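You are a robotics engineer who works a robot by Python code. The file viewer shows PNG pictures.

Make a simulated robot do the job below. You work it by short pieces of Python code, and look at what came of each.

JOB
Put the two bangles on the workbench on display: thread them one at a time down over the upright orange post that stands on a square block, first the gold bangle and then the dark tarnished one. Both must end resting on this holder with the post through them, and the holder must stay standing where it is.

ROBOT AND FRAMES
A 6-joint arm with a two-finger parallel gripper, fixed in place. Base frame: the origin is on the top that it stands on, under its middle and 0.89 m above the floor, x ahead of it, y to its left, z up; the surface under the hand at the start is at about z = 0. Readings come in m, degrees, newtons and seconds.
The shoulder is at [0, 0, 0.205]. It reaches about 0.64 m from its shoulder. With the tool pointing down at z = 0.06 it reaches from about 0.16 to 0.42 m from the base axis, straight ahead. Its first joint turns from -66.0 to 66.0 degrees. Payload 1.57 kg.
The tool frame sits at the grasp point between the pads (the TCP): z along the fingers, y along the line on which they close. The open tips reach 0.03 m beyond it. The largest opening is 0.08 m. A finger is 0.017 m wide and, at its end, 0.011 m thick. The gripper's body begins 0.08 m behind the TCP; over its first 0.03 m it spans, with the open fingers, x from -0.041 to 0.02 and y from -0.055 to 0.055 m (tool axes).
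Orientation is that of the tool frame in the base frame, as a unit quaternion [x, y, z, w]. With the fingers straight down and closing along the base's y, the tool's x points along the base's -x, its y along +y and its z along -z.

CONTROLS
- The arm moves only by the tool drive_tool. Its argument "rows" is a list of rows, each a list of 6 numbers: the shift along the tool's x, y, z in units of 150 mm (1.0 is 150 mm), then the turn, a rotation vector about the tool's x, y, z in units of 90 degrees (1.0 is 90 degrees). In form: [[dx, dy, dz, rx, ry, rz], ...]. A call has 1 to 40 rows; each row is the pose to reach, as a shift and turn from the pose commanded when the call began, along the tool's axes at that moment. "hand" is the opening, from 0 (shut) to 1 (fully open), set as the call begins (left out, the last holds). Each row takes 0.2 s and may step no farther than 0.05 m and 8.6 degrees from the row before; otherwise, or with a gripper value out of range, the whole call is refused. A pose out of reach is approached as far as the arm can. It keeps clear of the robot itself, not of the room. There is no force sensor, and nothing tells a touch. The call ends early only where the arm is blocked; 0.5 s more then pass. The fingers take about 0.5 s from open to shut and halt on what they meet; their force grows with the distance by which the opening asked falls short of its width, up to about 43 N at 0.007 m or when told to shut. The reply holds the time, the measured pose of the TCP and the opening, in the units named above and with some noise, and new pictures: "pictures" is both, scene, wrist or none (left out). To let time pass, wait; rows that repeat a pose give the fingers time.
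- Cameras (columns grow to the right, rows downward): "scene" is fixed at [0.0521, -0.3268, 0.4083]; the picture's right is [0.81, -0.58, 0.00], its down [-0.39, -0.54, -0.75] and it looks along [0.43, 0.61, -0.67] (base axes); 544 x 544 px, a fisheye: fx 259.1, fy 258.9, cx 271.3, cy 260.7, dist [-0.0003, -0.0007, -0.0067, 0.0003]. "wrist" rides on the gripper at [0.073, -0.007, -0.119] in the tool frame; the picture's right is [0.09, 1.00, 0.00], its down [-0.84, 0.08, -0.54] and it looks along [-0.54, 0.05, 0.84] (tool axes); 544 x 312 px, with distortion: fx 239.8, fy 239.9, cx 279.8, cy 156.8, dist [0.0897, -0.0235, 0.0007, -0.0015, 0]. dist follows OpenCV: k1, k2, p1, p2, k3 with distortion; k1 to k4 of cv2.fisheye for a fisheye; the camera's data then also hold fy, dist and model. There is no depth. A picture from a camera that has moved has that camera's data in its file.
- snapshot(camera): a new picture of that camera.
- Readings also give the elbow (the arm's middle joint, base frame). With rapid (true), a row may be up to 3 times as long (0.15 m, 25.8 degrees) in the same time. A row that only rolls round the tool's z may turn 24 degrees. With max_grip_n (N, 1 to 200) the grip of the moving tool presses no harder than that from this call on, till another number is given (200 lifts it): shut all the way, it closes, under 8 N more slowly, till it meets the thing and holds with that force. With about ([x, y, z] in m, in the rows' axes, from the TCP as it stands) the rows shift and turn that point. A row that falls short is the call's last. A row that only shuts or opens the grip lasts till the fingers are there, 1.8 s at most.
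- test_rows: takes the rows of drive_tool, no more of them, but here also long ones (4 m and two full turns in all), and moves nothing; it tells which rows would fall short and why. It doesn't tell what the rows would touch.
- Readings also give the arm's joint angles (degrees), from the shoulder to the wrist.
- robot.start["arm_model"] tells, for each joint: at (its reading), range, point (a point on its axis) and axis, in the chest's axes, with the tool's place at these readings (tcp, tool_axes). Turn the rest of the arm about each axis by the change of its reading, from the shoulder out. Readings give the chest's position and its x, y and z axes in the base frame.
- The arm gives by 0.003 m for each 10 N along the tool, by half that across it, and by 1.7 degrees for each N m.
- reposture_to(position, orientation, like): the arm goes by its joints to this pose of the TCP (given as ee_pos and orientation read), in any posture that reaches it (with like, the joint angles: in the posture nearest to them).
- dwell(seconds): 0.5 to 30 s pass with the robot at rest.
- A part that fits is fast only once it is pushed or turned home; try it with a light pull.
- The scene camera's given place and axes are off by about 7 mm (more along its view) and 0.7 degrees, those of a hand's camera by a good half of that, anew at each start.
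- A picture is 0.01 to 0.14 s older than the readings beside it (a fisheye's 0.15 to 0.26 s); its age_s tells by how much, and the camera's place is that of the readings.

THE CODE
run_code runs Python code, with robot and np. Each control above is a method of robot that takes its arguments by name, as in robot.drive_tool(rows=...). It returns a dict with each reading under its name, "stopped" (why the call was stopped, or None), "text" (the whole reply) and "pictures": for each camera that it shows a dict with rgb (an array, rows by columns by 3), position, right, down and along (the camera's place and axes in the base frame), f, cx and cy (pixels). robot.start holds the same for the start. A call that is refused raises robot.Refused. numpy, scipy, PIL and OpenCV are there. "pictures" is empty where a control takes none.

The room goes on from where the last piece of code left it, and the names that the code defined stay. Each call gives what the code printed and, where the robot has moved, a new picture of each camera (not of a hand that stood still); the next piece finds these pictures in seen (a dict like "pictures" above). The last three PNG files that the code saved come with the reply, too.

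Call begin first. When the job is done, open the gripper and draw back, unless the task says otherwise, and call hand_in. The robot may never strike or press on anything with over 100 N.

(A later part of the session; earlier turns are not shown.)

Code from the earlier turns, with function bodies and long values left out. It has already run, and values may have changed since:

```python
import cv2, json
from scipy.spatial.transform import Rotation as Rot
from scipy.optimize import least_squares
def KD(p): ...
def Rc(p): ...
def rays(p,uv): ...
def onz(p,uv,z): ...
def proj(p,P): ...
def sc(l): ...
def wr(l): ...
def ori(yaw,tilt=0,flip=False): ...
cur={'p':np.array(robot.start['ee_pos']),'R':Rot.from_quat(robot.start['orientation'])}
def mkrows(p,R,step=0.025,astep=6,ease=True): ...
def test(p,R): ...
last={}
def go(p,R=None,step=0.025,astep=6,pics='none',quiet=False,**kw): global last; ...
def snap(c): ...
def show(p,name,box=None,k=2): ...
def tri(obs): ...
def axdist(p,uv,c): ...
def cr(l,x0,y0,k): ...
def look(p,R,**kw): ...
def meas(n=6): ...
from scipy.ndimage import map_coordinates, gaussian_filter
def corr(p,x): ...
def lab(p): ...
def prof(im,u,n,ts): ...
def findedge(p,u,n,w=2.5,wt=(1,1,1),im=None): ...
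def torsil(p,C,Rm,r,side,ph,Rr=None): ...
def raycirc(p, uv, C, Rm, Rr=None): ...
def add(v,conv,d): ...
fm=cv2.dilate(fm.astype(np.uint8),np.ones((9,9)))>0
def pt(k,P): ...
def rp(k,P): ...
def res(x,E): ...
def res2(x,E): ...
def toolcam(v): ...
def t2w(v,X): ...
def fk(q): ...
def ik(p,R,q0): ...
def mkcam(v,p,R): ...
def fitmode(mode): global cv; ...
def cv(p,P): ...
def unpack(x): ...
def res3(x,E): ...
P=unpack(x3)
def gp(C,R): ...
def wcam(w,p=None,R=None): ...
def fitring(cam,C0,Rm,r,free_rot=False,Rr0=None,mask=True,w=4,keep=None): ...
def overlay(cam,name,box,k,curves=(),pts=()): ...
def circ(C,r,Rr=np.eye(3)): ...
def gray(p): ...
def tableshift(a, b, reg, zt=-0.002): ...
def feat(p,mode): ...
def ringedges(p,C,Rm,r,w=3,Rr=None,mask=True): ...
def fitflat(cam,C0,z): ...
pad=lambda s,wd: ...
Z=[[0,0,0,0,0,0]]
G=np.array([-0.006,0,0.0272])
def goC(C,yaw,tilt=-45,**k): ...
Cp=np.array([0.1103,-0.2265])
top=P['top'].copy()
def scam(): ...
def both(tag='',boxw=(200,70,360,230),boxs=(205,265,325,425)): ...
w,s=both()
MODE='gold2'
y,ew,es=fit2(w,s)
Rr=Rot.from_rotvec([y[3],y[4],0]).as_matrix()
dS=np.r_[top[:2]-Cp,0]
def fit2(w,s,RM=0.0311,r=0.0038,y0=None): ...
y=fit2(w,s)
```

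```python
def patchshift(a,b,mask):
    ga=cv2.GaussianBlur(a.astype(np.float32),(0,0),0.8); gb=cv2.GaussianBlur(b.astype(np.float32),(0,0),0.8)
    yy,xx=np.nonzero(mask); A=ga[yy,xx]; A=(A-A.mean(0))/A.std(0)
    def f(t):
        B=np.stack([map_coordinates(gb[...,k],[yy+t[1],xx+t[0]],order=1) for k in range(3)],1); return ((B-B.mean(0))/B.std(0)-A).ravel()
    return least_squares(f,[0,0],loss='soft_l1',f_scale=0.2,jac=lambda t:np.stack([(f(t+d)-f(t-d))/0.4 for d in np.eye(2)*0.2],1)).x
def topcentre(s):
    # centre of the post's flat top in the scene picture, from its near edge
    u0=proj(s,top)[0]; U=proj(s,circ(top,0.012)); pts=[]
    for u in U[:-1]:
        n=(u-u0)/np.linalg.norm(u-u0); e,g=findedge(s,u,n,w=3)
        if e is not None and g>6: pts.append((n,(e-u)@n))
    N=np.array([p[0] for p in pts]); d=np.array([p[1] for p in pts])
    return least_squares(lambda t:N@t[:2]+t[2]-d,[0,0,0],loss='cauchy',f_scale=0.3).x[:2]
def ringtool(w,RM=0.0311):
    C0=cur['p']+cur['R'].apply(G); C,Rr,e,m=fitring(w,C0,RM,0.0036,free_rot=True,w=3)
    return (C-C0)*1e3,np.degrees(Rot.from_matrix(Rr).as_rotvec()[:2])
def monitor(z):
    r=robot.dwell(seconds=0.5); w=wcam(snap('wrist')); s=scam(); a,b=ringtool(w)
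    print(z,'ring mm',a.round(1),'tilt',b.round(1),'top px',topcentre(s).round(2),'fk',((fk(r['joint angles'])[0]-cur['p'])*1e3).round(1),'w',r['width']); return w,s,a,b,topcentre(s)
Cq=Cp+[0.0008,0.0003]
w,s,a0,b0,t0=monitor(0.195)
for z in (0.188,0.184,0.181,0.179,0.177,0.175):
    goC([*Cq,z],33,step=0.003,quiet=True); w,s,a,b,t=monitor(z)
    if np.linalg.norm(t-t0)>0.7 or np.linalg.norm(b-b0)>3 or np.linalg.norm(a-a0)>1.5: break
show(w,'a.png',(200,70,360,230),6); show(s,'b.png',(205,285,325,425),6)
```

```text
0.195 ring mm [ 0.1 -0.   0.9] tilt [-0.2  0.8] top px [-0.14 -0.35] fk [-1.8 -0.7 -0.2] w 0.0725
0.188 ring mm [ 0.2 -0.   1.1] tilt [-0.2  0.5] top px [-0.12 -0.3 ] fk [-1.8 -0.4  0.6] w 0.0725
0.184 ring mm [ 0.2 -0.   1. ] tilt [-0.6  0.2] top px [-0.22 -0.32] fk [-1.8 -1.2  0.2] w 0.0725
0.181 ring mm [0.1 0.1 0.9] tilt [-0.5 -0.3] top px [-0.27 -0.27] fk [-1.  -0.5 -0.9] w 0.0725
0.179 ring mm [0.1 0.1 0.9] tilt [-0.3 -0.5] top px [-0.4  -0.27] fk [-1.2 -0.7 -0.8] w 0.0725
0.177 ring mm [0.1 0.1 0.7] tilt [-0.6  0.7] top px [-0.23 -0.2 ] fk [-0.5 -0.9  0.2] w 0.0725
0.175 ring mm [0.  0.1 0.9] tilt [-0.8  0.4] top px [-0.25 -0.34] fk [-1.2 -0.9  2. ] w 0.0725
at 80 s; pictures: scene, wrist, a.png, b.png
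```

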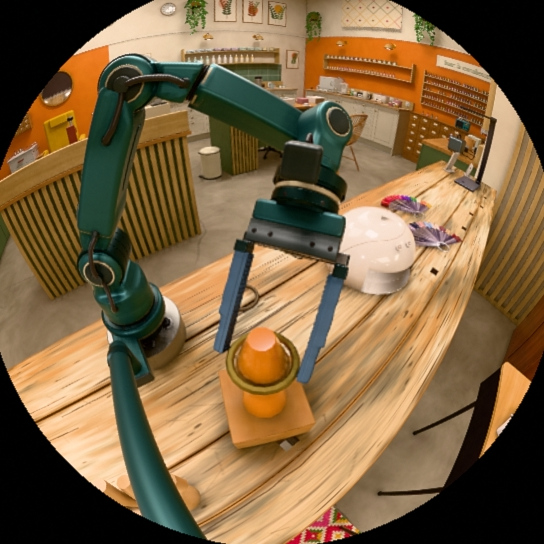

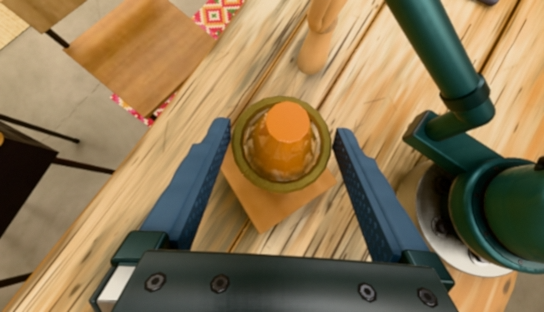

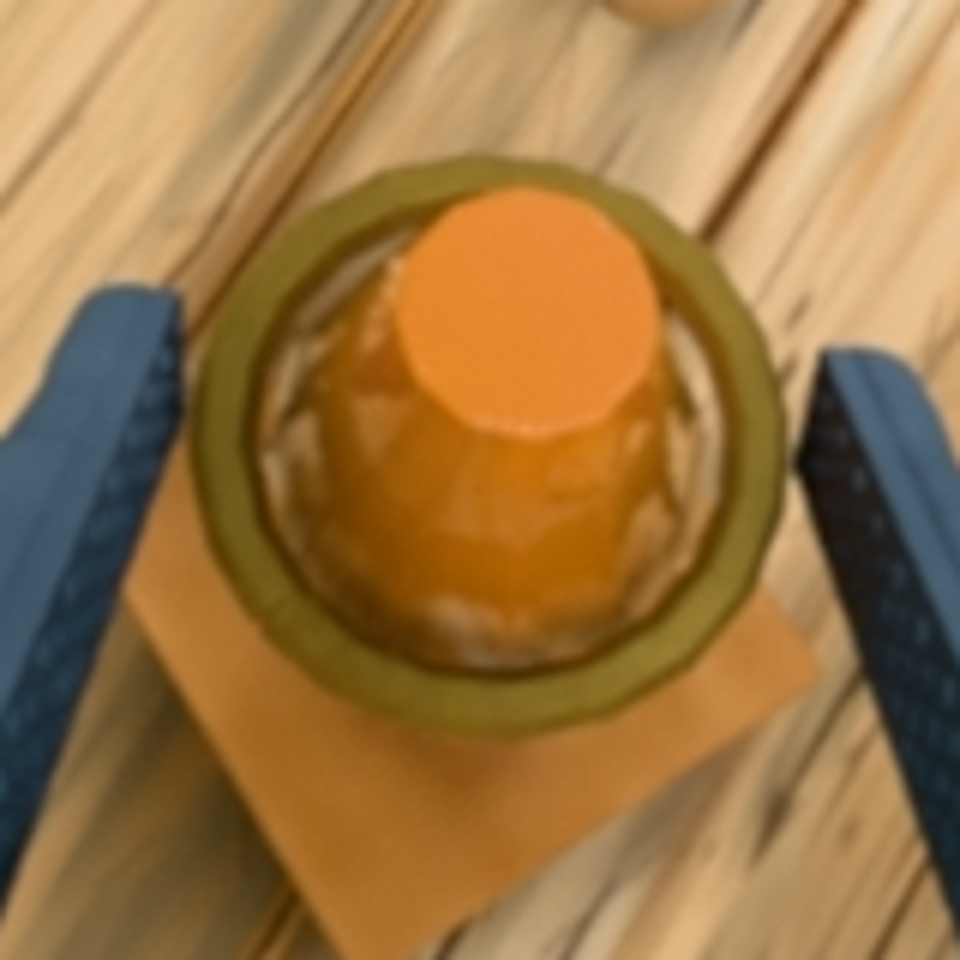

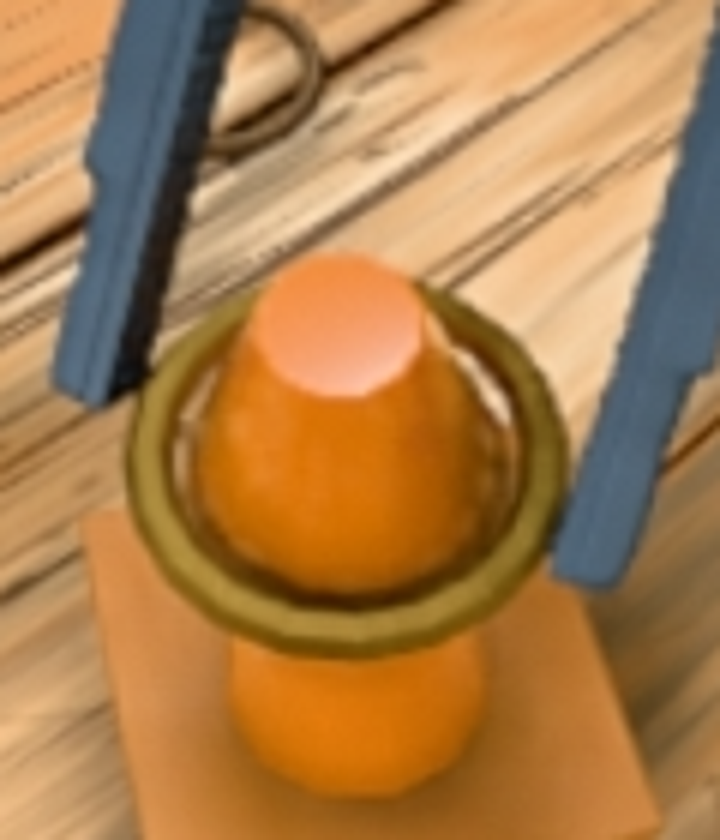

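```python
def handlag(ref,w):
    t1=tableshift(ref,w,(235,5,350,90),0.0) # left/upper table (wooden hand excluded roughly by robust loss)
    return t1
def flowlag(ref,w):
    # table points either side of the hand plus the block's top
    U=np.array([(x,y) for x0,x1,y0,y1 in((215,290,20,90),(335,385,50,120),(200,250,205,245),(310,360,200,245)) for x in range(x0,x1,2) for y in range(y0,y1,2)])
    U=U[~fm[U[:,1],U[:,0]]]; X=onz(ref,U,0); ga=gray(ref)[U[:,1],U[:,0]]; gb=gray(w)
    def f(t):
        V=proj(w,X-np.array([0,0,t[0]])*1e-3)+t[1:]; return map_coordinates(gb,[V[:,1],V[:,0]],order=1,mode='nearest')-ga
    return least_squares(f,np.zeros(3),loss='soft_l1',f_scale=0.02,jac=lambda t:np.stack([(f(t+d)-f(t-d))/0.2 for d in np.eye(3)*0.1],1)).x
def topwrist(w):
    y=np.r_[Cp,top[2]]
    for it in range(3):
        u0=proj(w,y)[0]; U=proj(w,circ(y,0.012))[:-1]; E_=[]
        for u in U:
            n=(u-u0)/np.linalg.norm(u-u0); e,g=findedge(w,u,n,w=3)
            if e is not None and g>5: E_.append(e)
        E_=np.array(E_)
        y=least_squares(lambda y:(np.linalg.norm(onz(w,E_,y[2])[:,:2]-y[:2],axis=1)-0.012)*2e3,y,x_scale=1e-3,loss='soft_l1',f_scale=0.5).x
    return (y-np.r_[Cp,top[2]])*1e3
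refw=w; print(topwrist(w))
for z in (0.1735,0.172,0.1705):
    goC([*Cq,z],33,step=0.003,quiet=True); w,s,a,b,t=monitor(z); print('   top in wrist',topwrist(w).round(1),'flow',flowlag(refw,w).round(2))
    if np.linalg.norm(t-t0)>0.7 or np.linalg.norm(b-b0)>3 or np.linalg.norm(a-a0)>1.5: break
show(w,'a.png',(200,70,360,230),6); show(s,'b.png',(205,285,325,425),6)
```

```text
[-0.7943 -0.2647 -2.4352]
0.1735 ring mm [0.1 0.  3.2] tilt [-0.8  0.5] top px [-0.17 -0.17] fk [-0.7 -1.   1.1] w 0.0724
   top in wrist [-0.8 -0.2 -1.5] flow [-0.23 -0.09  0.32]
at 81 s; pictures: scene, wrist, a.png, b.png
```

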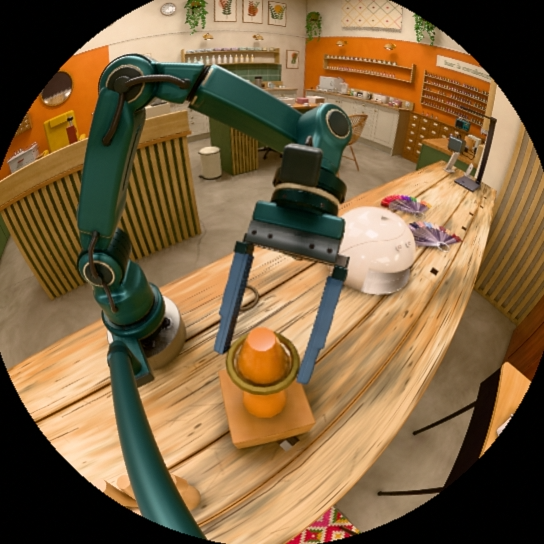

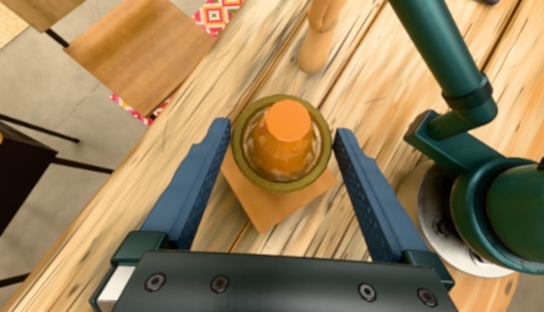

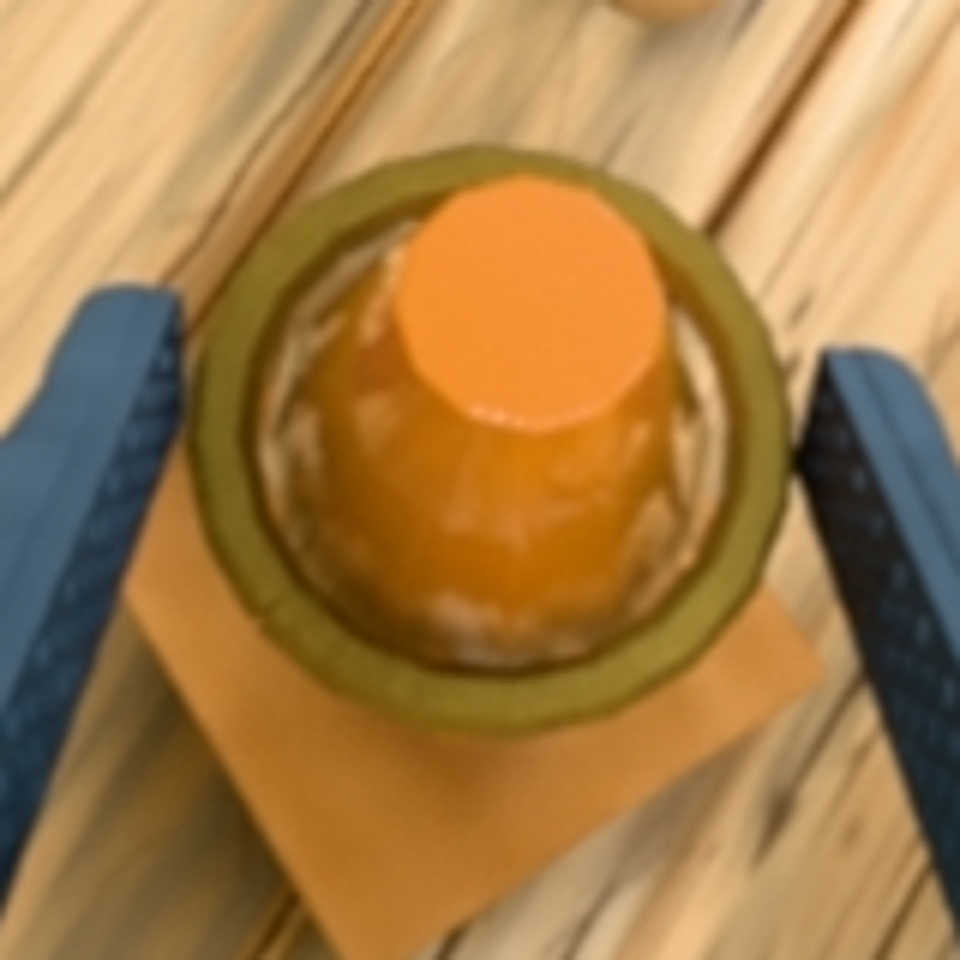

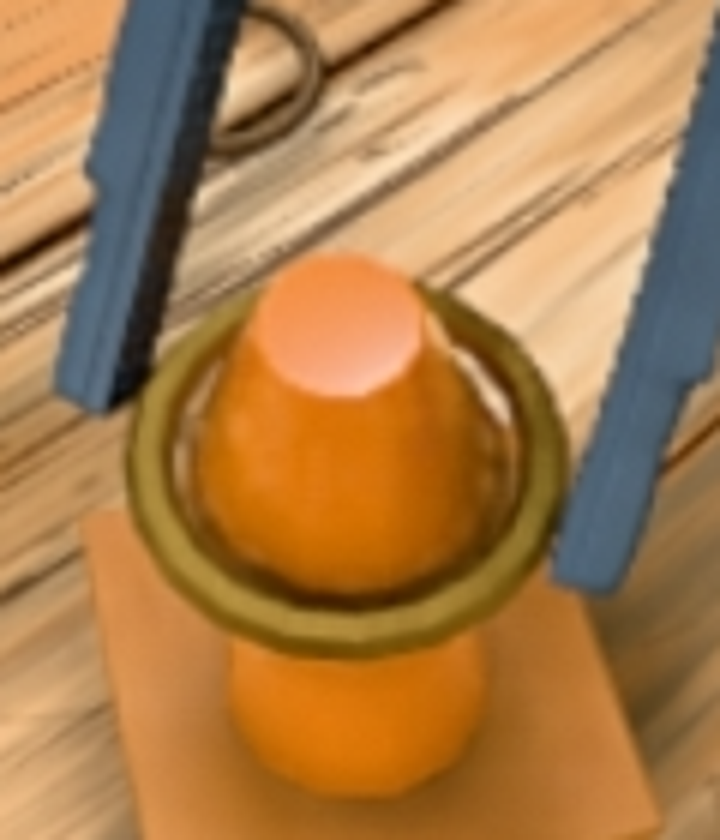

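```python
r=robot.drive_tool(rows=Z*5,hand=1.0); print(r['width'])
robot.dwell(seconds=1); w=wcam(snap('wrist')); show(w,'a.png',(200,70,360,230),5)
go(cur['p']+cur['R'].apply([0,0,-0.03]),step=0.005)
go(cur['p']+cur['R'].apply([0,0,-0.04]),step=0.01); robot.dwell(seconds=1)
w=wcam(snap('wrist')); s=scam(); show(w,'b.png',(200,30,360,190),5); show(s,'c.png',(205,305,325,455),6); print(topcentre(s))
```

```text
0.0798
t 85.2 pos [0.1395, -0.2068, 0.2186] err [-0.002  -0.0003  0.0004] ang [-0.2 -0.3 -0.1] w 0.0798 q [18.7, 19.8, 0.0, 95.1, -33.6, 95.7, -45.8]
t 86.7 pos [0.1638, -0.1929, 0.2457] err [-0.0014 -0.0018 -0.0008] ang [-0.1 -0.3 -0.1] w 0.0798 q [14.7, 23.2, 0.0, 81.6, -32.7, 106.2, -48.1]
[-0.3605 -0.391 ]
at 88 s; pictures: scene, wrist, a.png, b.png, c.png
```

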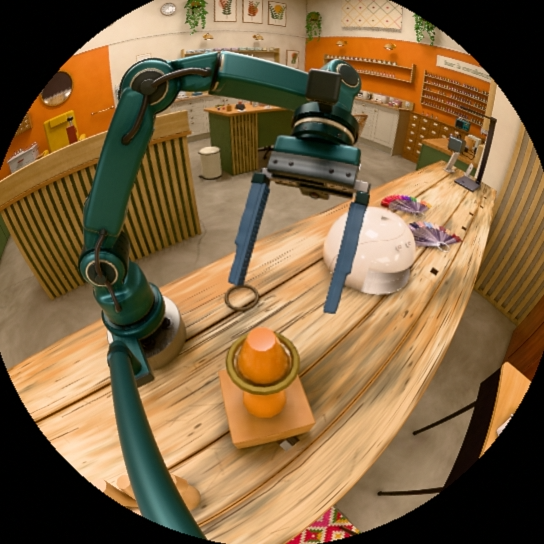

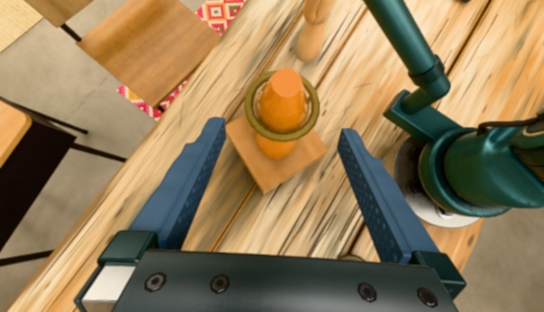

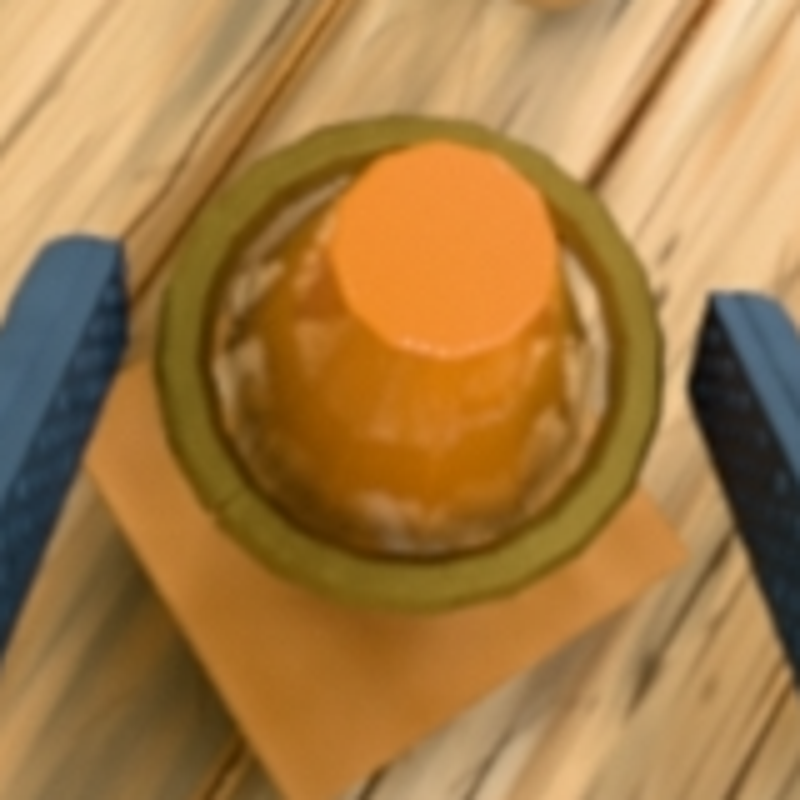

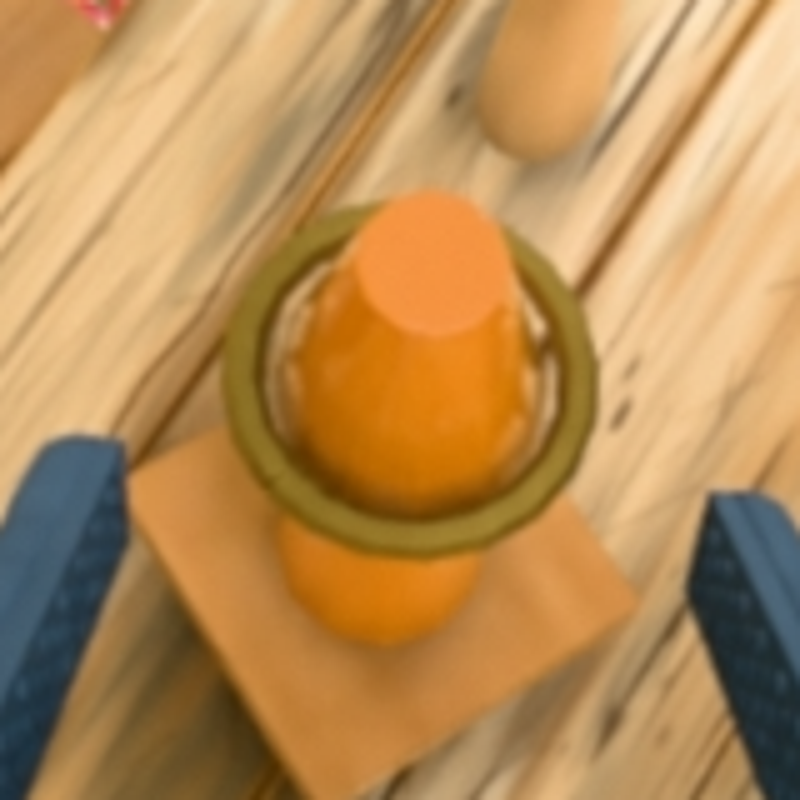

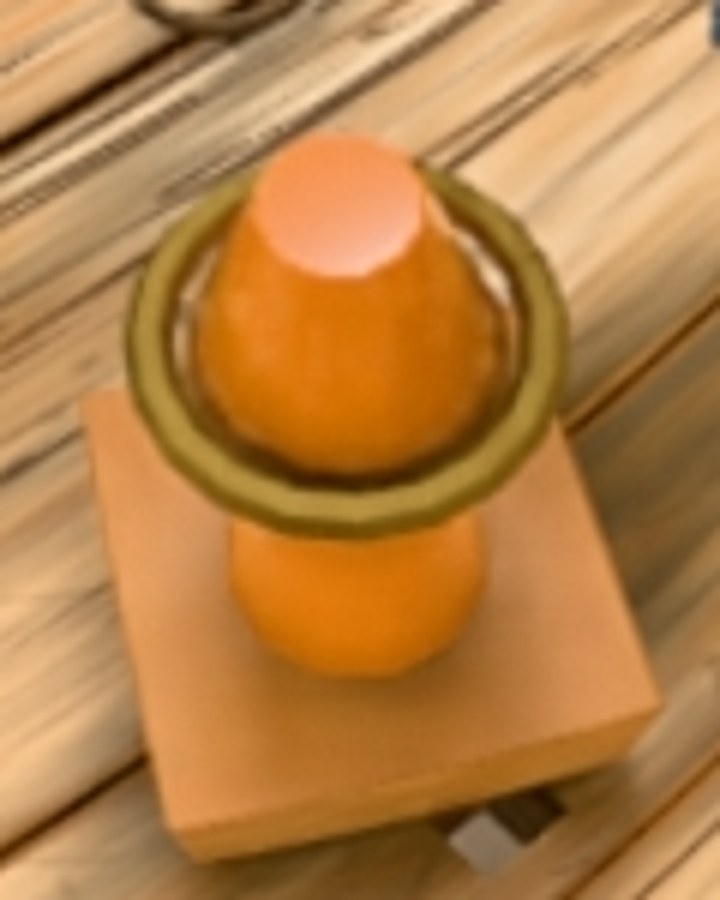

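```python
Sgold=s
G=np.array([-0.0055,0,0.0272])
q=last['joint angles']
path=[([0.21,-0.13,0.21],45),([0.2028,-0.013,0.10],60),([0.2028,-0.013,0.03],60)]
for C,yw in path:
    R=ori(yw,-45); q,er=ik(gp(C,R),R,q); print(q.round(0),round(er,4))
for C,yw in path[:2]: goC(C,yw,step=0.015,astep=4)
goC(*path[2],step=0.01); robot.dwell(seconds=0.5)
MODE='dark'
w=wcam(snap('wrist')); y,e_,m=fitflat(w,np.array([0.2028,-0.013]),0.0042); print(y,m)
overlay(w,'a.png',(180,60,380,220),5,[(circ(np.r_[y[:2],0.0042],y[2]),(255,0,0))],[(e_,(0,255,255))])
```

```text
[ -4.  28.   0.  77. -29. 109. -42.] 0.0
[-32.  34.   0.  99. -20.  88. -20.] 0.0
[-32.  45.   0. 103. -20.  75. -15.] 0.0
t 89.5 pos [0.2201, -0.1219, 0.2349] err [-0.0008 -0.0027  0.0018] ang [-0.2 -0.3  0. ] w 0.0798 q [-3.6, 28.1, 0.0, 76.9, -29.5, 109.2, -42.5]
t 92.3 pos [0.2093, -0.002, 0.1239] err [-0.0012 -0.0023  0.0008] ang [-0.1 -0.   0.4] w 0.0798 q [-31.4, 33.5, 0.0, 100.0, -19.7, 87.9, -19.9]
t 94.5 pos [0.2098, 0.0017, 0.054] err [-0.0007  0.0014  0.0009] ang [-0.1  0.1  0.4] w 0.0798 q [-31.6, 45.0, 0.0, 103.0, -20.3, 74.3, -14.9]
[ 0.2024 -0.0145  0.0311  0.004 ] 0.18786932479666585
at 95 s; pictures: scene, wrist, a.png
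```

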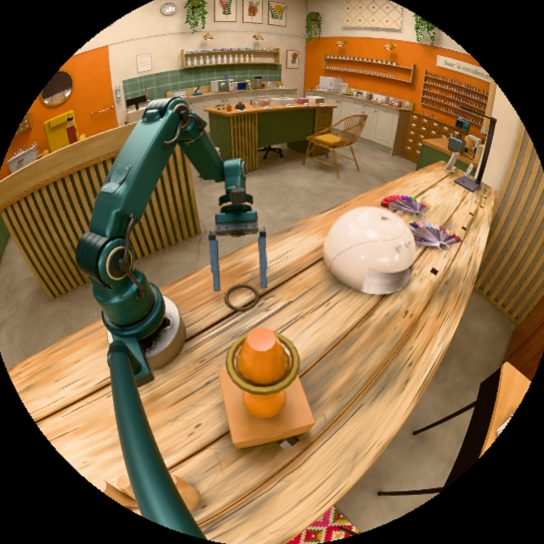

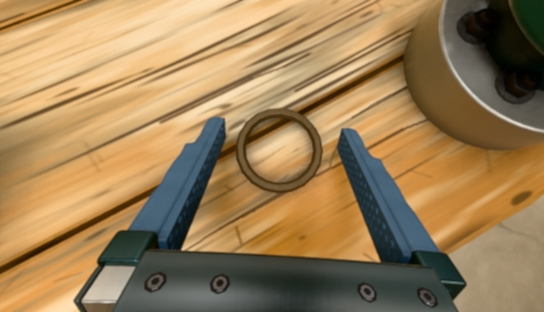

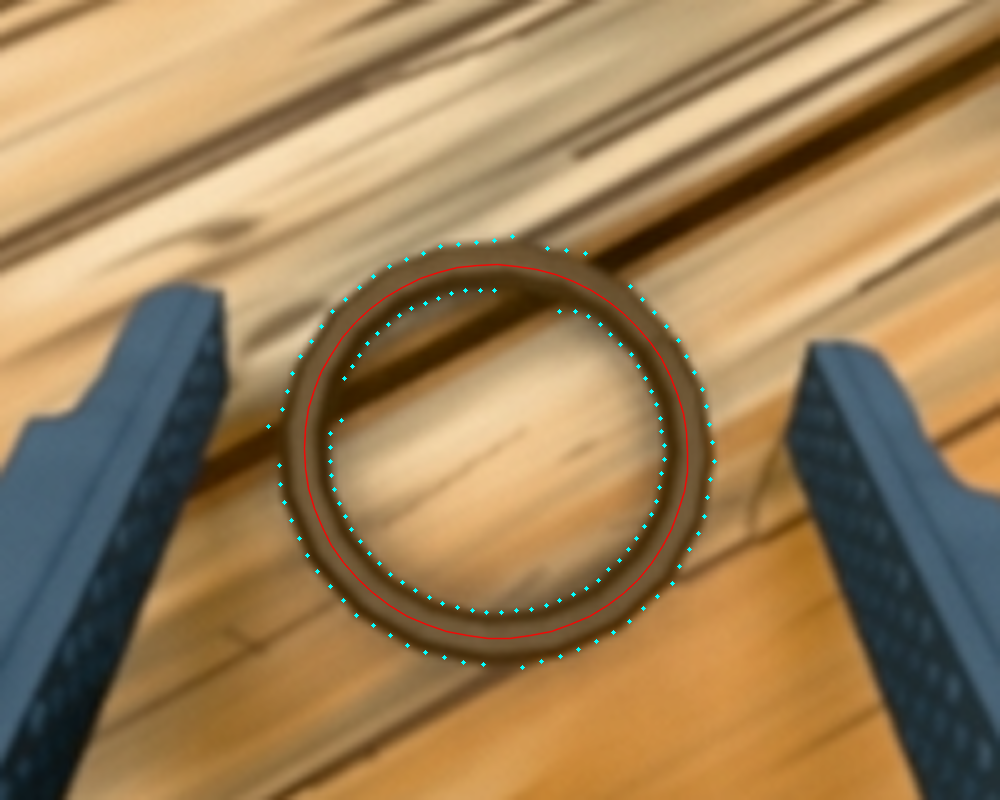

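```python
Cd=y[:2].copy()
goC([*Cd,0.016],60,step=0.005); robot.dwell(seconds=0.5)
w=wcam(snap('wrist')); y,e_,m=fitflat(w,Cd,0.0042); print(y,m)
assert np.linalg.norm(y[:2]-Cd)<0.004 and m<0.5
Cd=y[:2].copy()
goC([*Cd,0.009],60,step=0.004); robot.dwell(seconds=0.5)
ref=wcam(snap('wrist'))
for z in (0.007,0.006,0.005,0.004,0.003,0.002):
    goC([*Cd,z],60,quiet=True); r=robot.dwell(seconds=0.5); w=wcam(snap('wrist'))
    t=tableshift(ref,w,(60,10,390,245),0); print(z,'lag mm',t.round(2),'fk',fk(r['joint angles'])[0]-cur['p'])
    if t[2]>0.9: break
y,e_,m=fitflat(w,Cd,0.0042); print(y,m, 'in tool',cur['R'].inv().apply(np.r_[y[:2],0.0042]-cur['p']))
pad=lambda s,wd:cur['p']+cur['R'].apply([[.008,s*wd,.0],[.008,s*wd,.03],[-.008,s*wd,.03],[-.008,s*wd,0]])
overlay(w,'a.png',(200,70,360,210),7,[(circ(np.r_[y[:2],0.0042],y[2]),(255,0,0)),(pad(1,.04),(0,255,0)),(pad(-1,.04),(0,255,0))],[(e_,(0,255,255))])
```

```text
t 96.2 pos [0.2083, -0.0016, 0.0404] err [-0.0017 -0.0004  0.0013] ang [ 0.1 -0.   0. ] w 0.0798 q [-31.5, 47.4, 0.0, 103.4, -21.0, 71.6, -14.1]
[ 0.2022 -0.0135  0.031   0.004 ] 0.10344556704258785
t 97.5 pos [0.2091, -0.0018, 0.0327] err [-0.0008 -0.0016  0.0006] ang [0.2 0.1 0.1] w 0.0798 q [-31.5, 49.0, 0.0, 103.1, -21.1, 70.4, -13.6]
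0.007 lag mm [-0.01 -0.02  0.24] fk [-0.0006 -0.0011 -0.0003]
0.006 lag mm [ 0.   -0.02  0.22] fk [-0.0007 -0.001  -0.0005]
0.005 lag mm [-0.01 -0.02  1.25] fk [-0.0007 -0.001   0.0005]
[ 0.2017 -0.0132  0.0309  0.004 ] 0.18948981861117092 in tool [-0.0061  0.0006  0.0277]
at 101 s; pictures: scene, wrist, a.png
```

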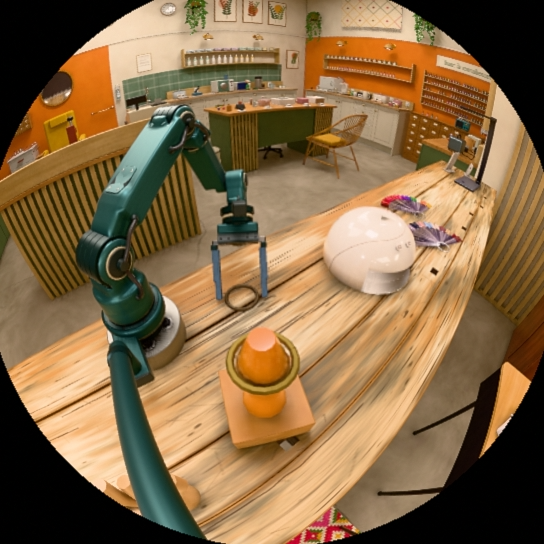

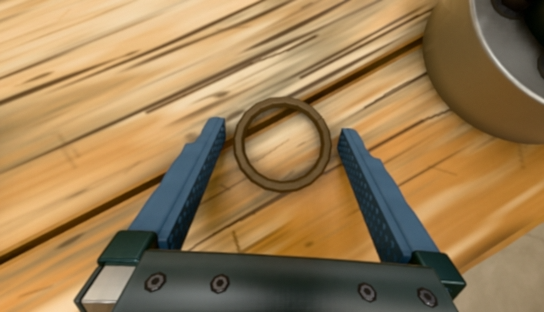

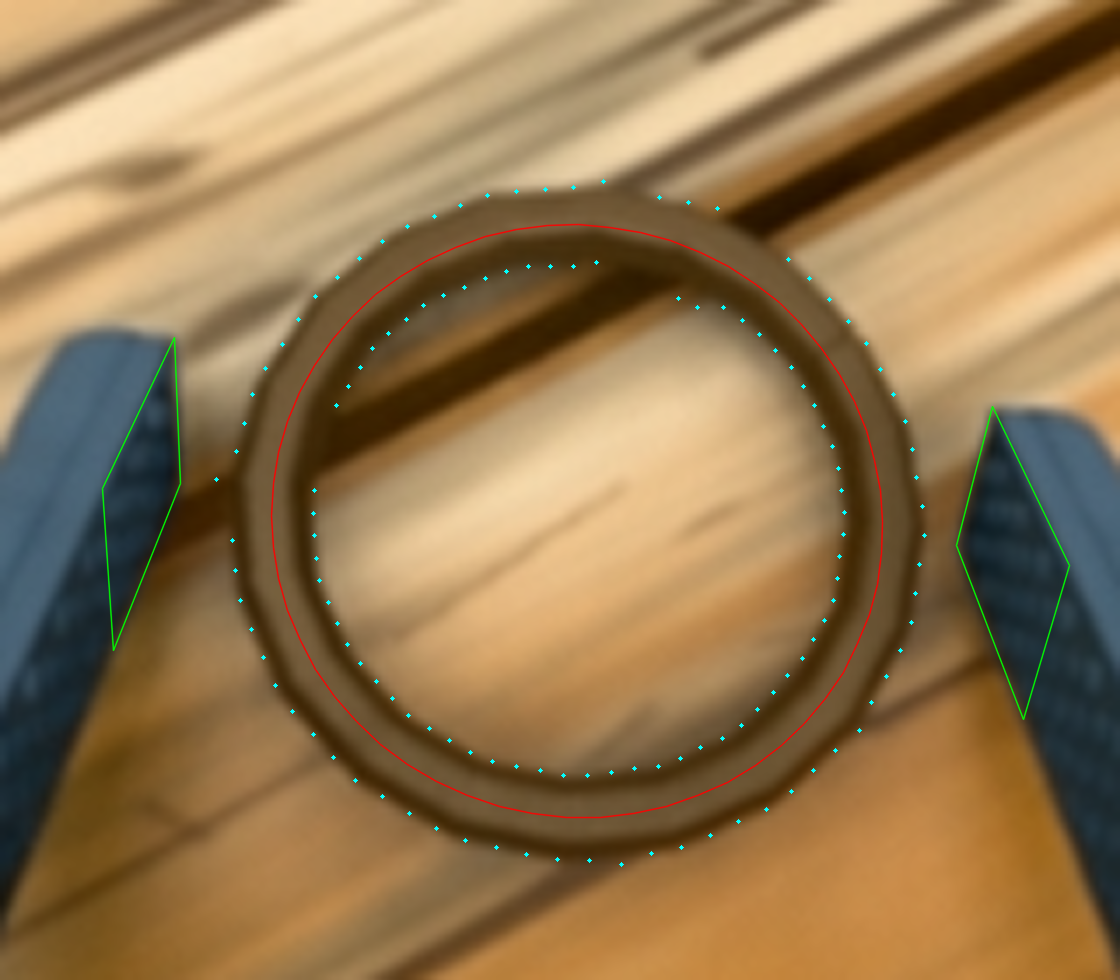

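```python
goC([*Cd,0.004],60,quiet=True); r=robot.dwell(seconds=0.5); w=wcam(snap('wrist'))
t=tableshift(ref,w,(60,10,390,245),0); print('lag mm',t.round(2),'fk',fk(r['joint angles'])[0]-cur['p'])
y,e_,m=fitflat(w,Cd,0.0042); print(y,m, 'in tool',cur['R'].inv().apply(np.r_[y[:2],0.0042]-cur['p']))
if t[2]>1.7: goC([*Cd,0.005],60,quiet=True)
r=robot.drive_tool(rows=Z*8,hand=0.0,max_grip_n=10); print(r['width'],r['stopped'])
w=wcam(snap('wrist')); show(w,'a.png',(200,70,360,210),5)
go(cur['p']+[0,0,0.03],step=0.005); robot.dwell(seconds=0.5)
w=wcam(snap('wrist')); show(w,'b.png',(200,70,360,210),5); print(ringtool(w))
S=snap('scene'); show(S,'c.png',(195,235,295,335),8)
```

```text
lag mm [-0.13 -0.07  0.64] fk [-0.0006 -0.001  -0.    ]
[ 0.2017 -0.0132  0.031   0.004 ] 0.18836723083731938 in tool [-0.0054  0.0006  0.0271]
0.0715 None
t 106.2 pos [0.2108, -0.0016, 0.0584] err [ 0.0009 -0.0014  0.0013] ang [ 0.1  0.1 -0.1] w 0.0715 q [-31.2, 44.4, 0.0, 103.2, -20.7, 74.7, -15.5]
(array([ 0.014 , -0.2267,  0.5838]), array([ 0.6341, -1.1097]))
at 107 s; pictures: scene, wrist, a.png, b.png, c.png
```

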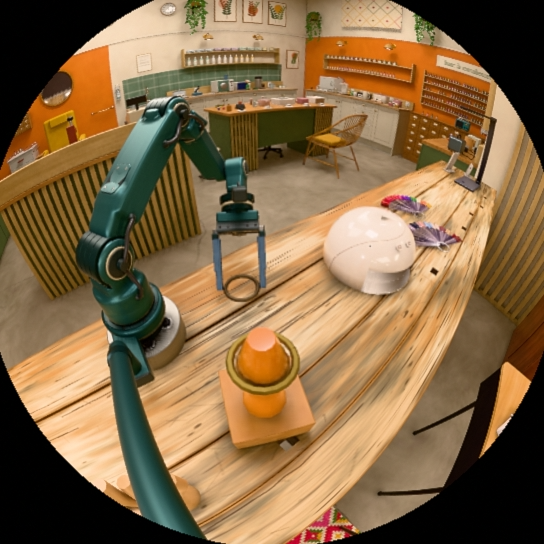

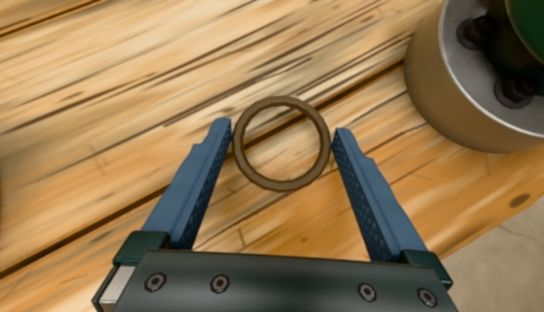

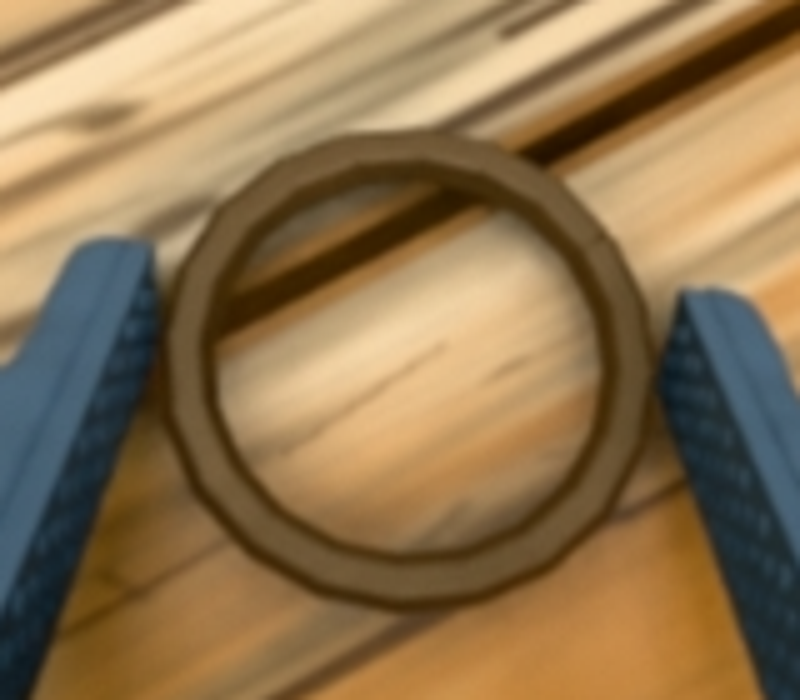

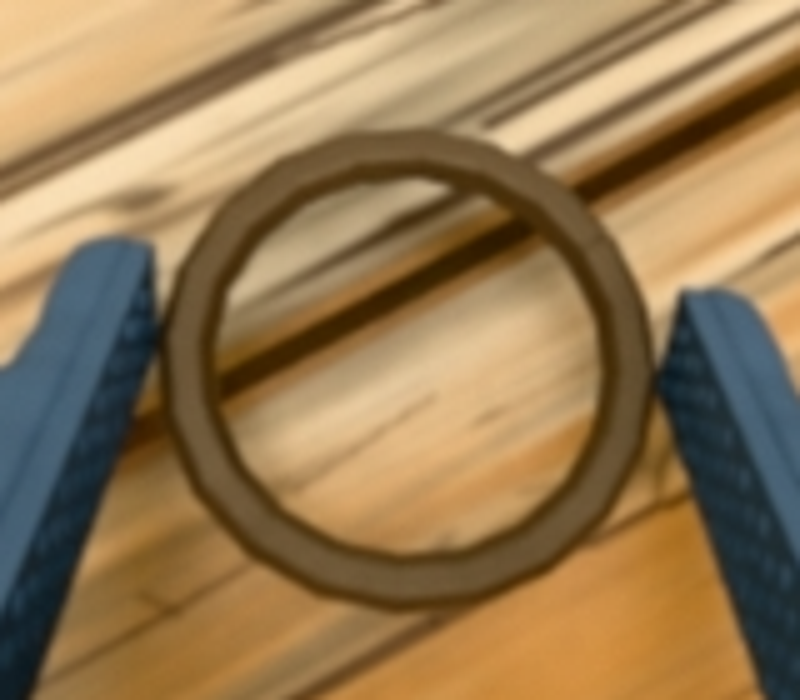

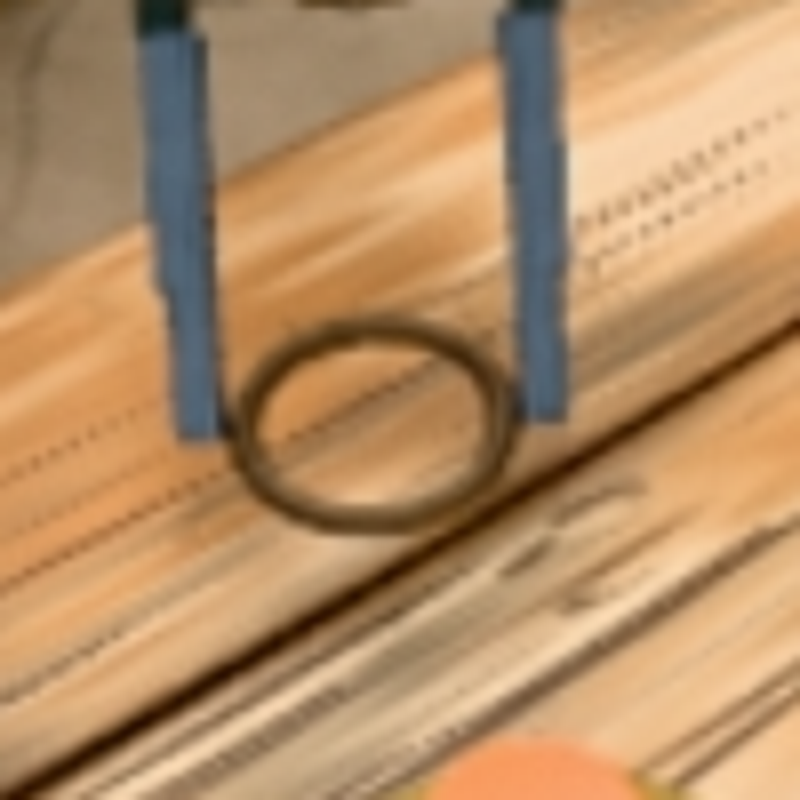

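```python
q=last['joint angles']
path=[([0.205,-0.03,0.14],60),([0.19,-0.11,0.245],52),([*Cq,0.245],33)]
for C,yw in path:
    R=ori(yw,-45); q,er=ik(gp(C,R),R,q); print(q.round(0),round(er,4))
for C,yw in path: goC(C,yw,step=0.012,astep=3)
goC([*Cq,0.225],33,step=0.005); robot.dwell(seconds=0.5)
w,s=both(); print(ringtool(w),topwrist(w),topcentre(s))
```

```text
[-29.  28.   0.  97. -22.  95. -25.] 0.0
[-11.  18.   0.  83. -30. 113. -44.] 0.0
[ 22.  16.   0.  87. -37. 104. -55.] 0.0
t 109.0 pos [0.2118, -0.0195, 0.1616] err [-0.0009 -0.0028 -0.0015] ang [ 0.1 -0.   0. ] w 0.0715 q [-28.2, 27.8, 0.0, 97.8, -22.0, 94.4, -25.5]
t 111.8 pos [0.1982, -0.0992, 0.269] err [-0.0012 -0.0013  0.0009] ang [ 0.  -0.1  0.2] w 0.0715 q [-10.8, 18.1, 0.0, 82.8, -30.2, 112.8, -44.4]
t 114.6 pos [0.122, -0.2198, 0.2699] err [-0.002  -0.002   0.0018] ang [-0.2 -0.2 -0.1] w 0.0715 q [22.4, 15.7, 0.0, 87.0, -36.5, 103.8, -55.8]
t 116.2 pos [0.1228, -0.2191, 0.2481] err [-0.0012 -0.0013 -0.    ] ang [-0.2 -0.1 -0. ] w 0.0715 q [22.3, 16.2, 0.0, 92.5, -35.9, 99.0, -52.0]
(array([-0.0786, -0.134 ,  0.642 ]), array([-0.0752, -1.4737])) [0.1182 1.3305 7.3536] [-0.2153 -0.1702]
at 117 s; pictures: scene, wrist, a.png, b.png
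```

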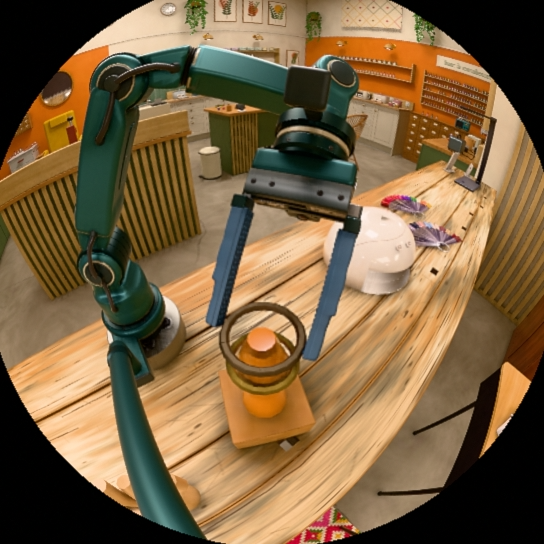

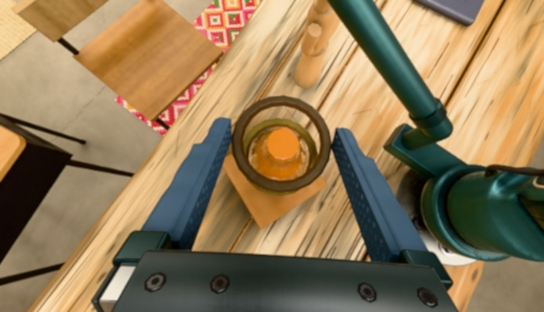

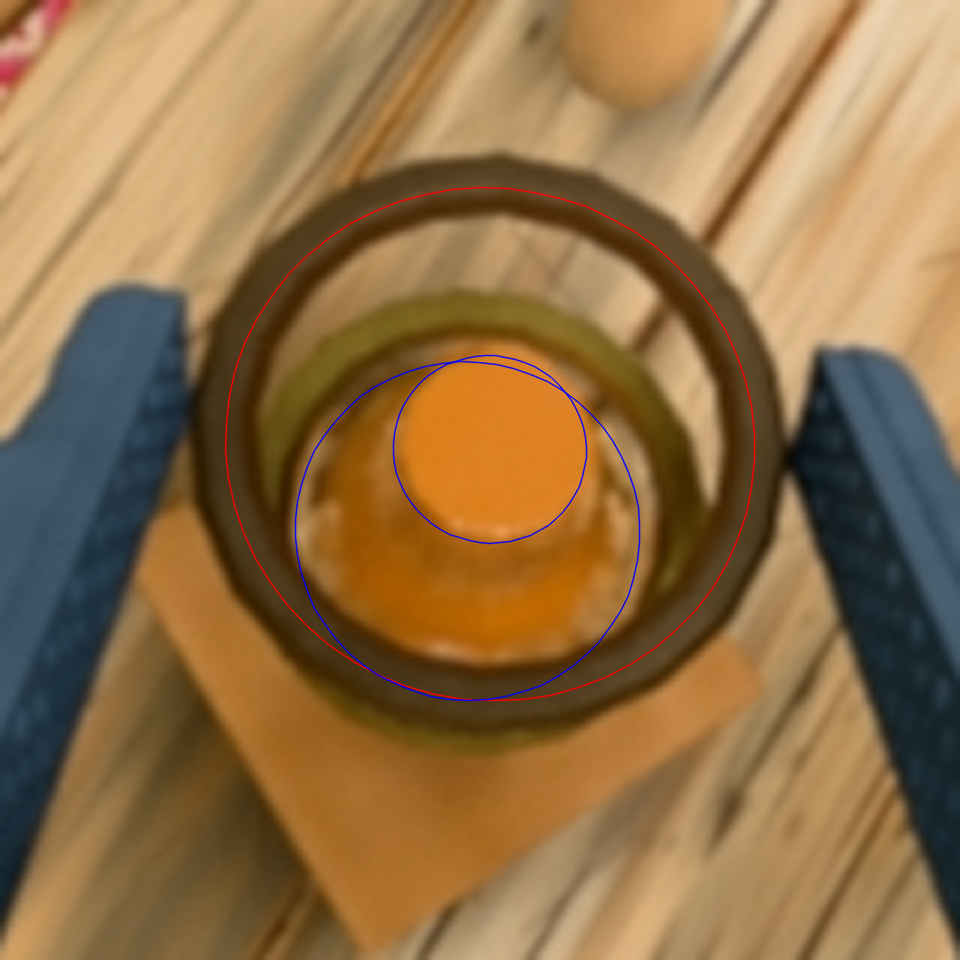

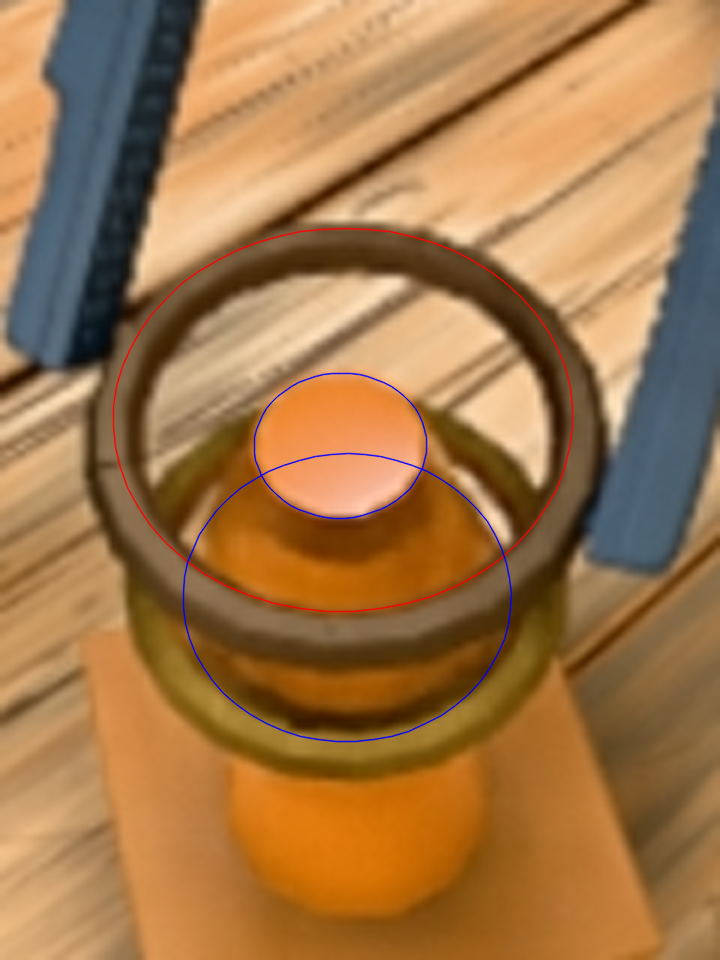

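```python
goC([*Cq,0.195],33,step=0.005,quiet=True)
w,s,a0,b0,t0=monitor(0.195); print(topwrist(w))
for z in (0.190,0.187,0.1855,0.184):
    goC([*Cq,z],33,step=0.003,quiet=True); w,s,a,b,t=monitor(z); print('   top in wrist',topwrist(w).round(1))
    if np.linalg.norm(t-t0)>0.7 or np.linalg.norm(b-b0)>3 or np.linalg.norm(a-a0)>1.2: break
show(w,'a.png',(200,70,360,230),6); show(s,'b.png',(205,285,325,425),6)
```

```text
0.195 ring mm [ 0.1 -0.1  1.2] tilt [ 1.1 -2.2] top px [-0.21 -0.4 ] fk [-1.3 -2.  -0.3] w 0.0715
[-0.6638  0.8121  0.2379]
0.19 ring mm [ 0.1 -0.1  1.4] tilt [ 1.  -2.8] top px [-0.12 -0.35] fk [-0.3 -1.   0.8] w 0.0715
   top in wrist [-1.3 -0.1 -0.9]
0.187 ring mm [ 0.2 -0.1  1.5] tilt [ 0.7 -2.9] top px [-0.13 -0.34] fk [-1.8 -1.2  1.6] w 0.0715
   top in wrist [-0.2  0.1 -1.6]
0.1855 ring mm [ 0.1 -0.2  1.2] tilt [-0.1 -2.8] top px [-0.16 -0.33] fk [-0.6 -1.7  1. ] w 0.0715
   top in wrist [-1.   0.7 -0.9]
0.184 ring mm [ 1.5 -0.7 -6.1] tilt [ 7.8 19.8] top px [0.4  0.18] fk [-0.1 -1.1  1.3] w 0.0669
   top in wrist [-1.5 -0.6 -1.9]
at 124 s; pictures: scene, wrist, a.png, b.png
```

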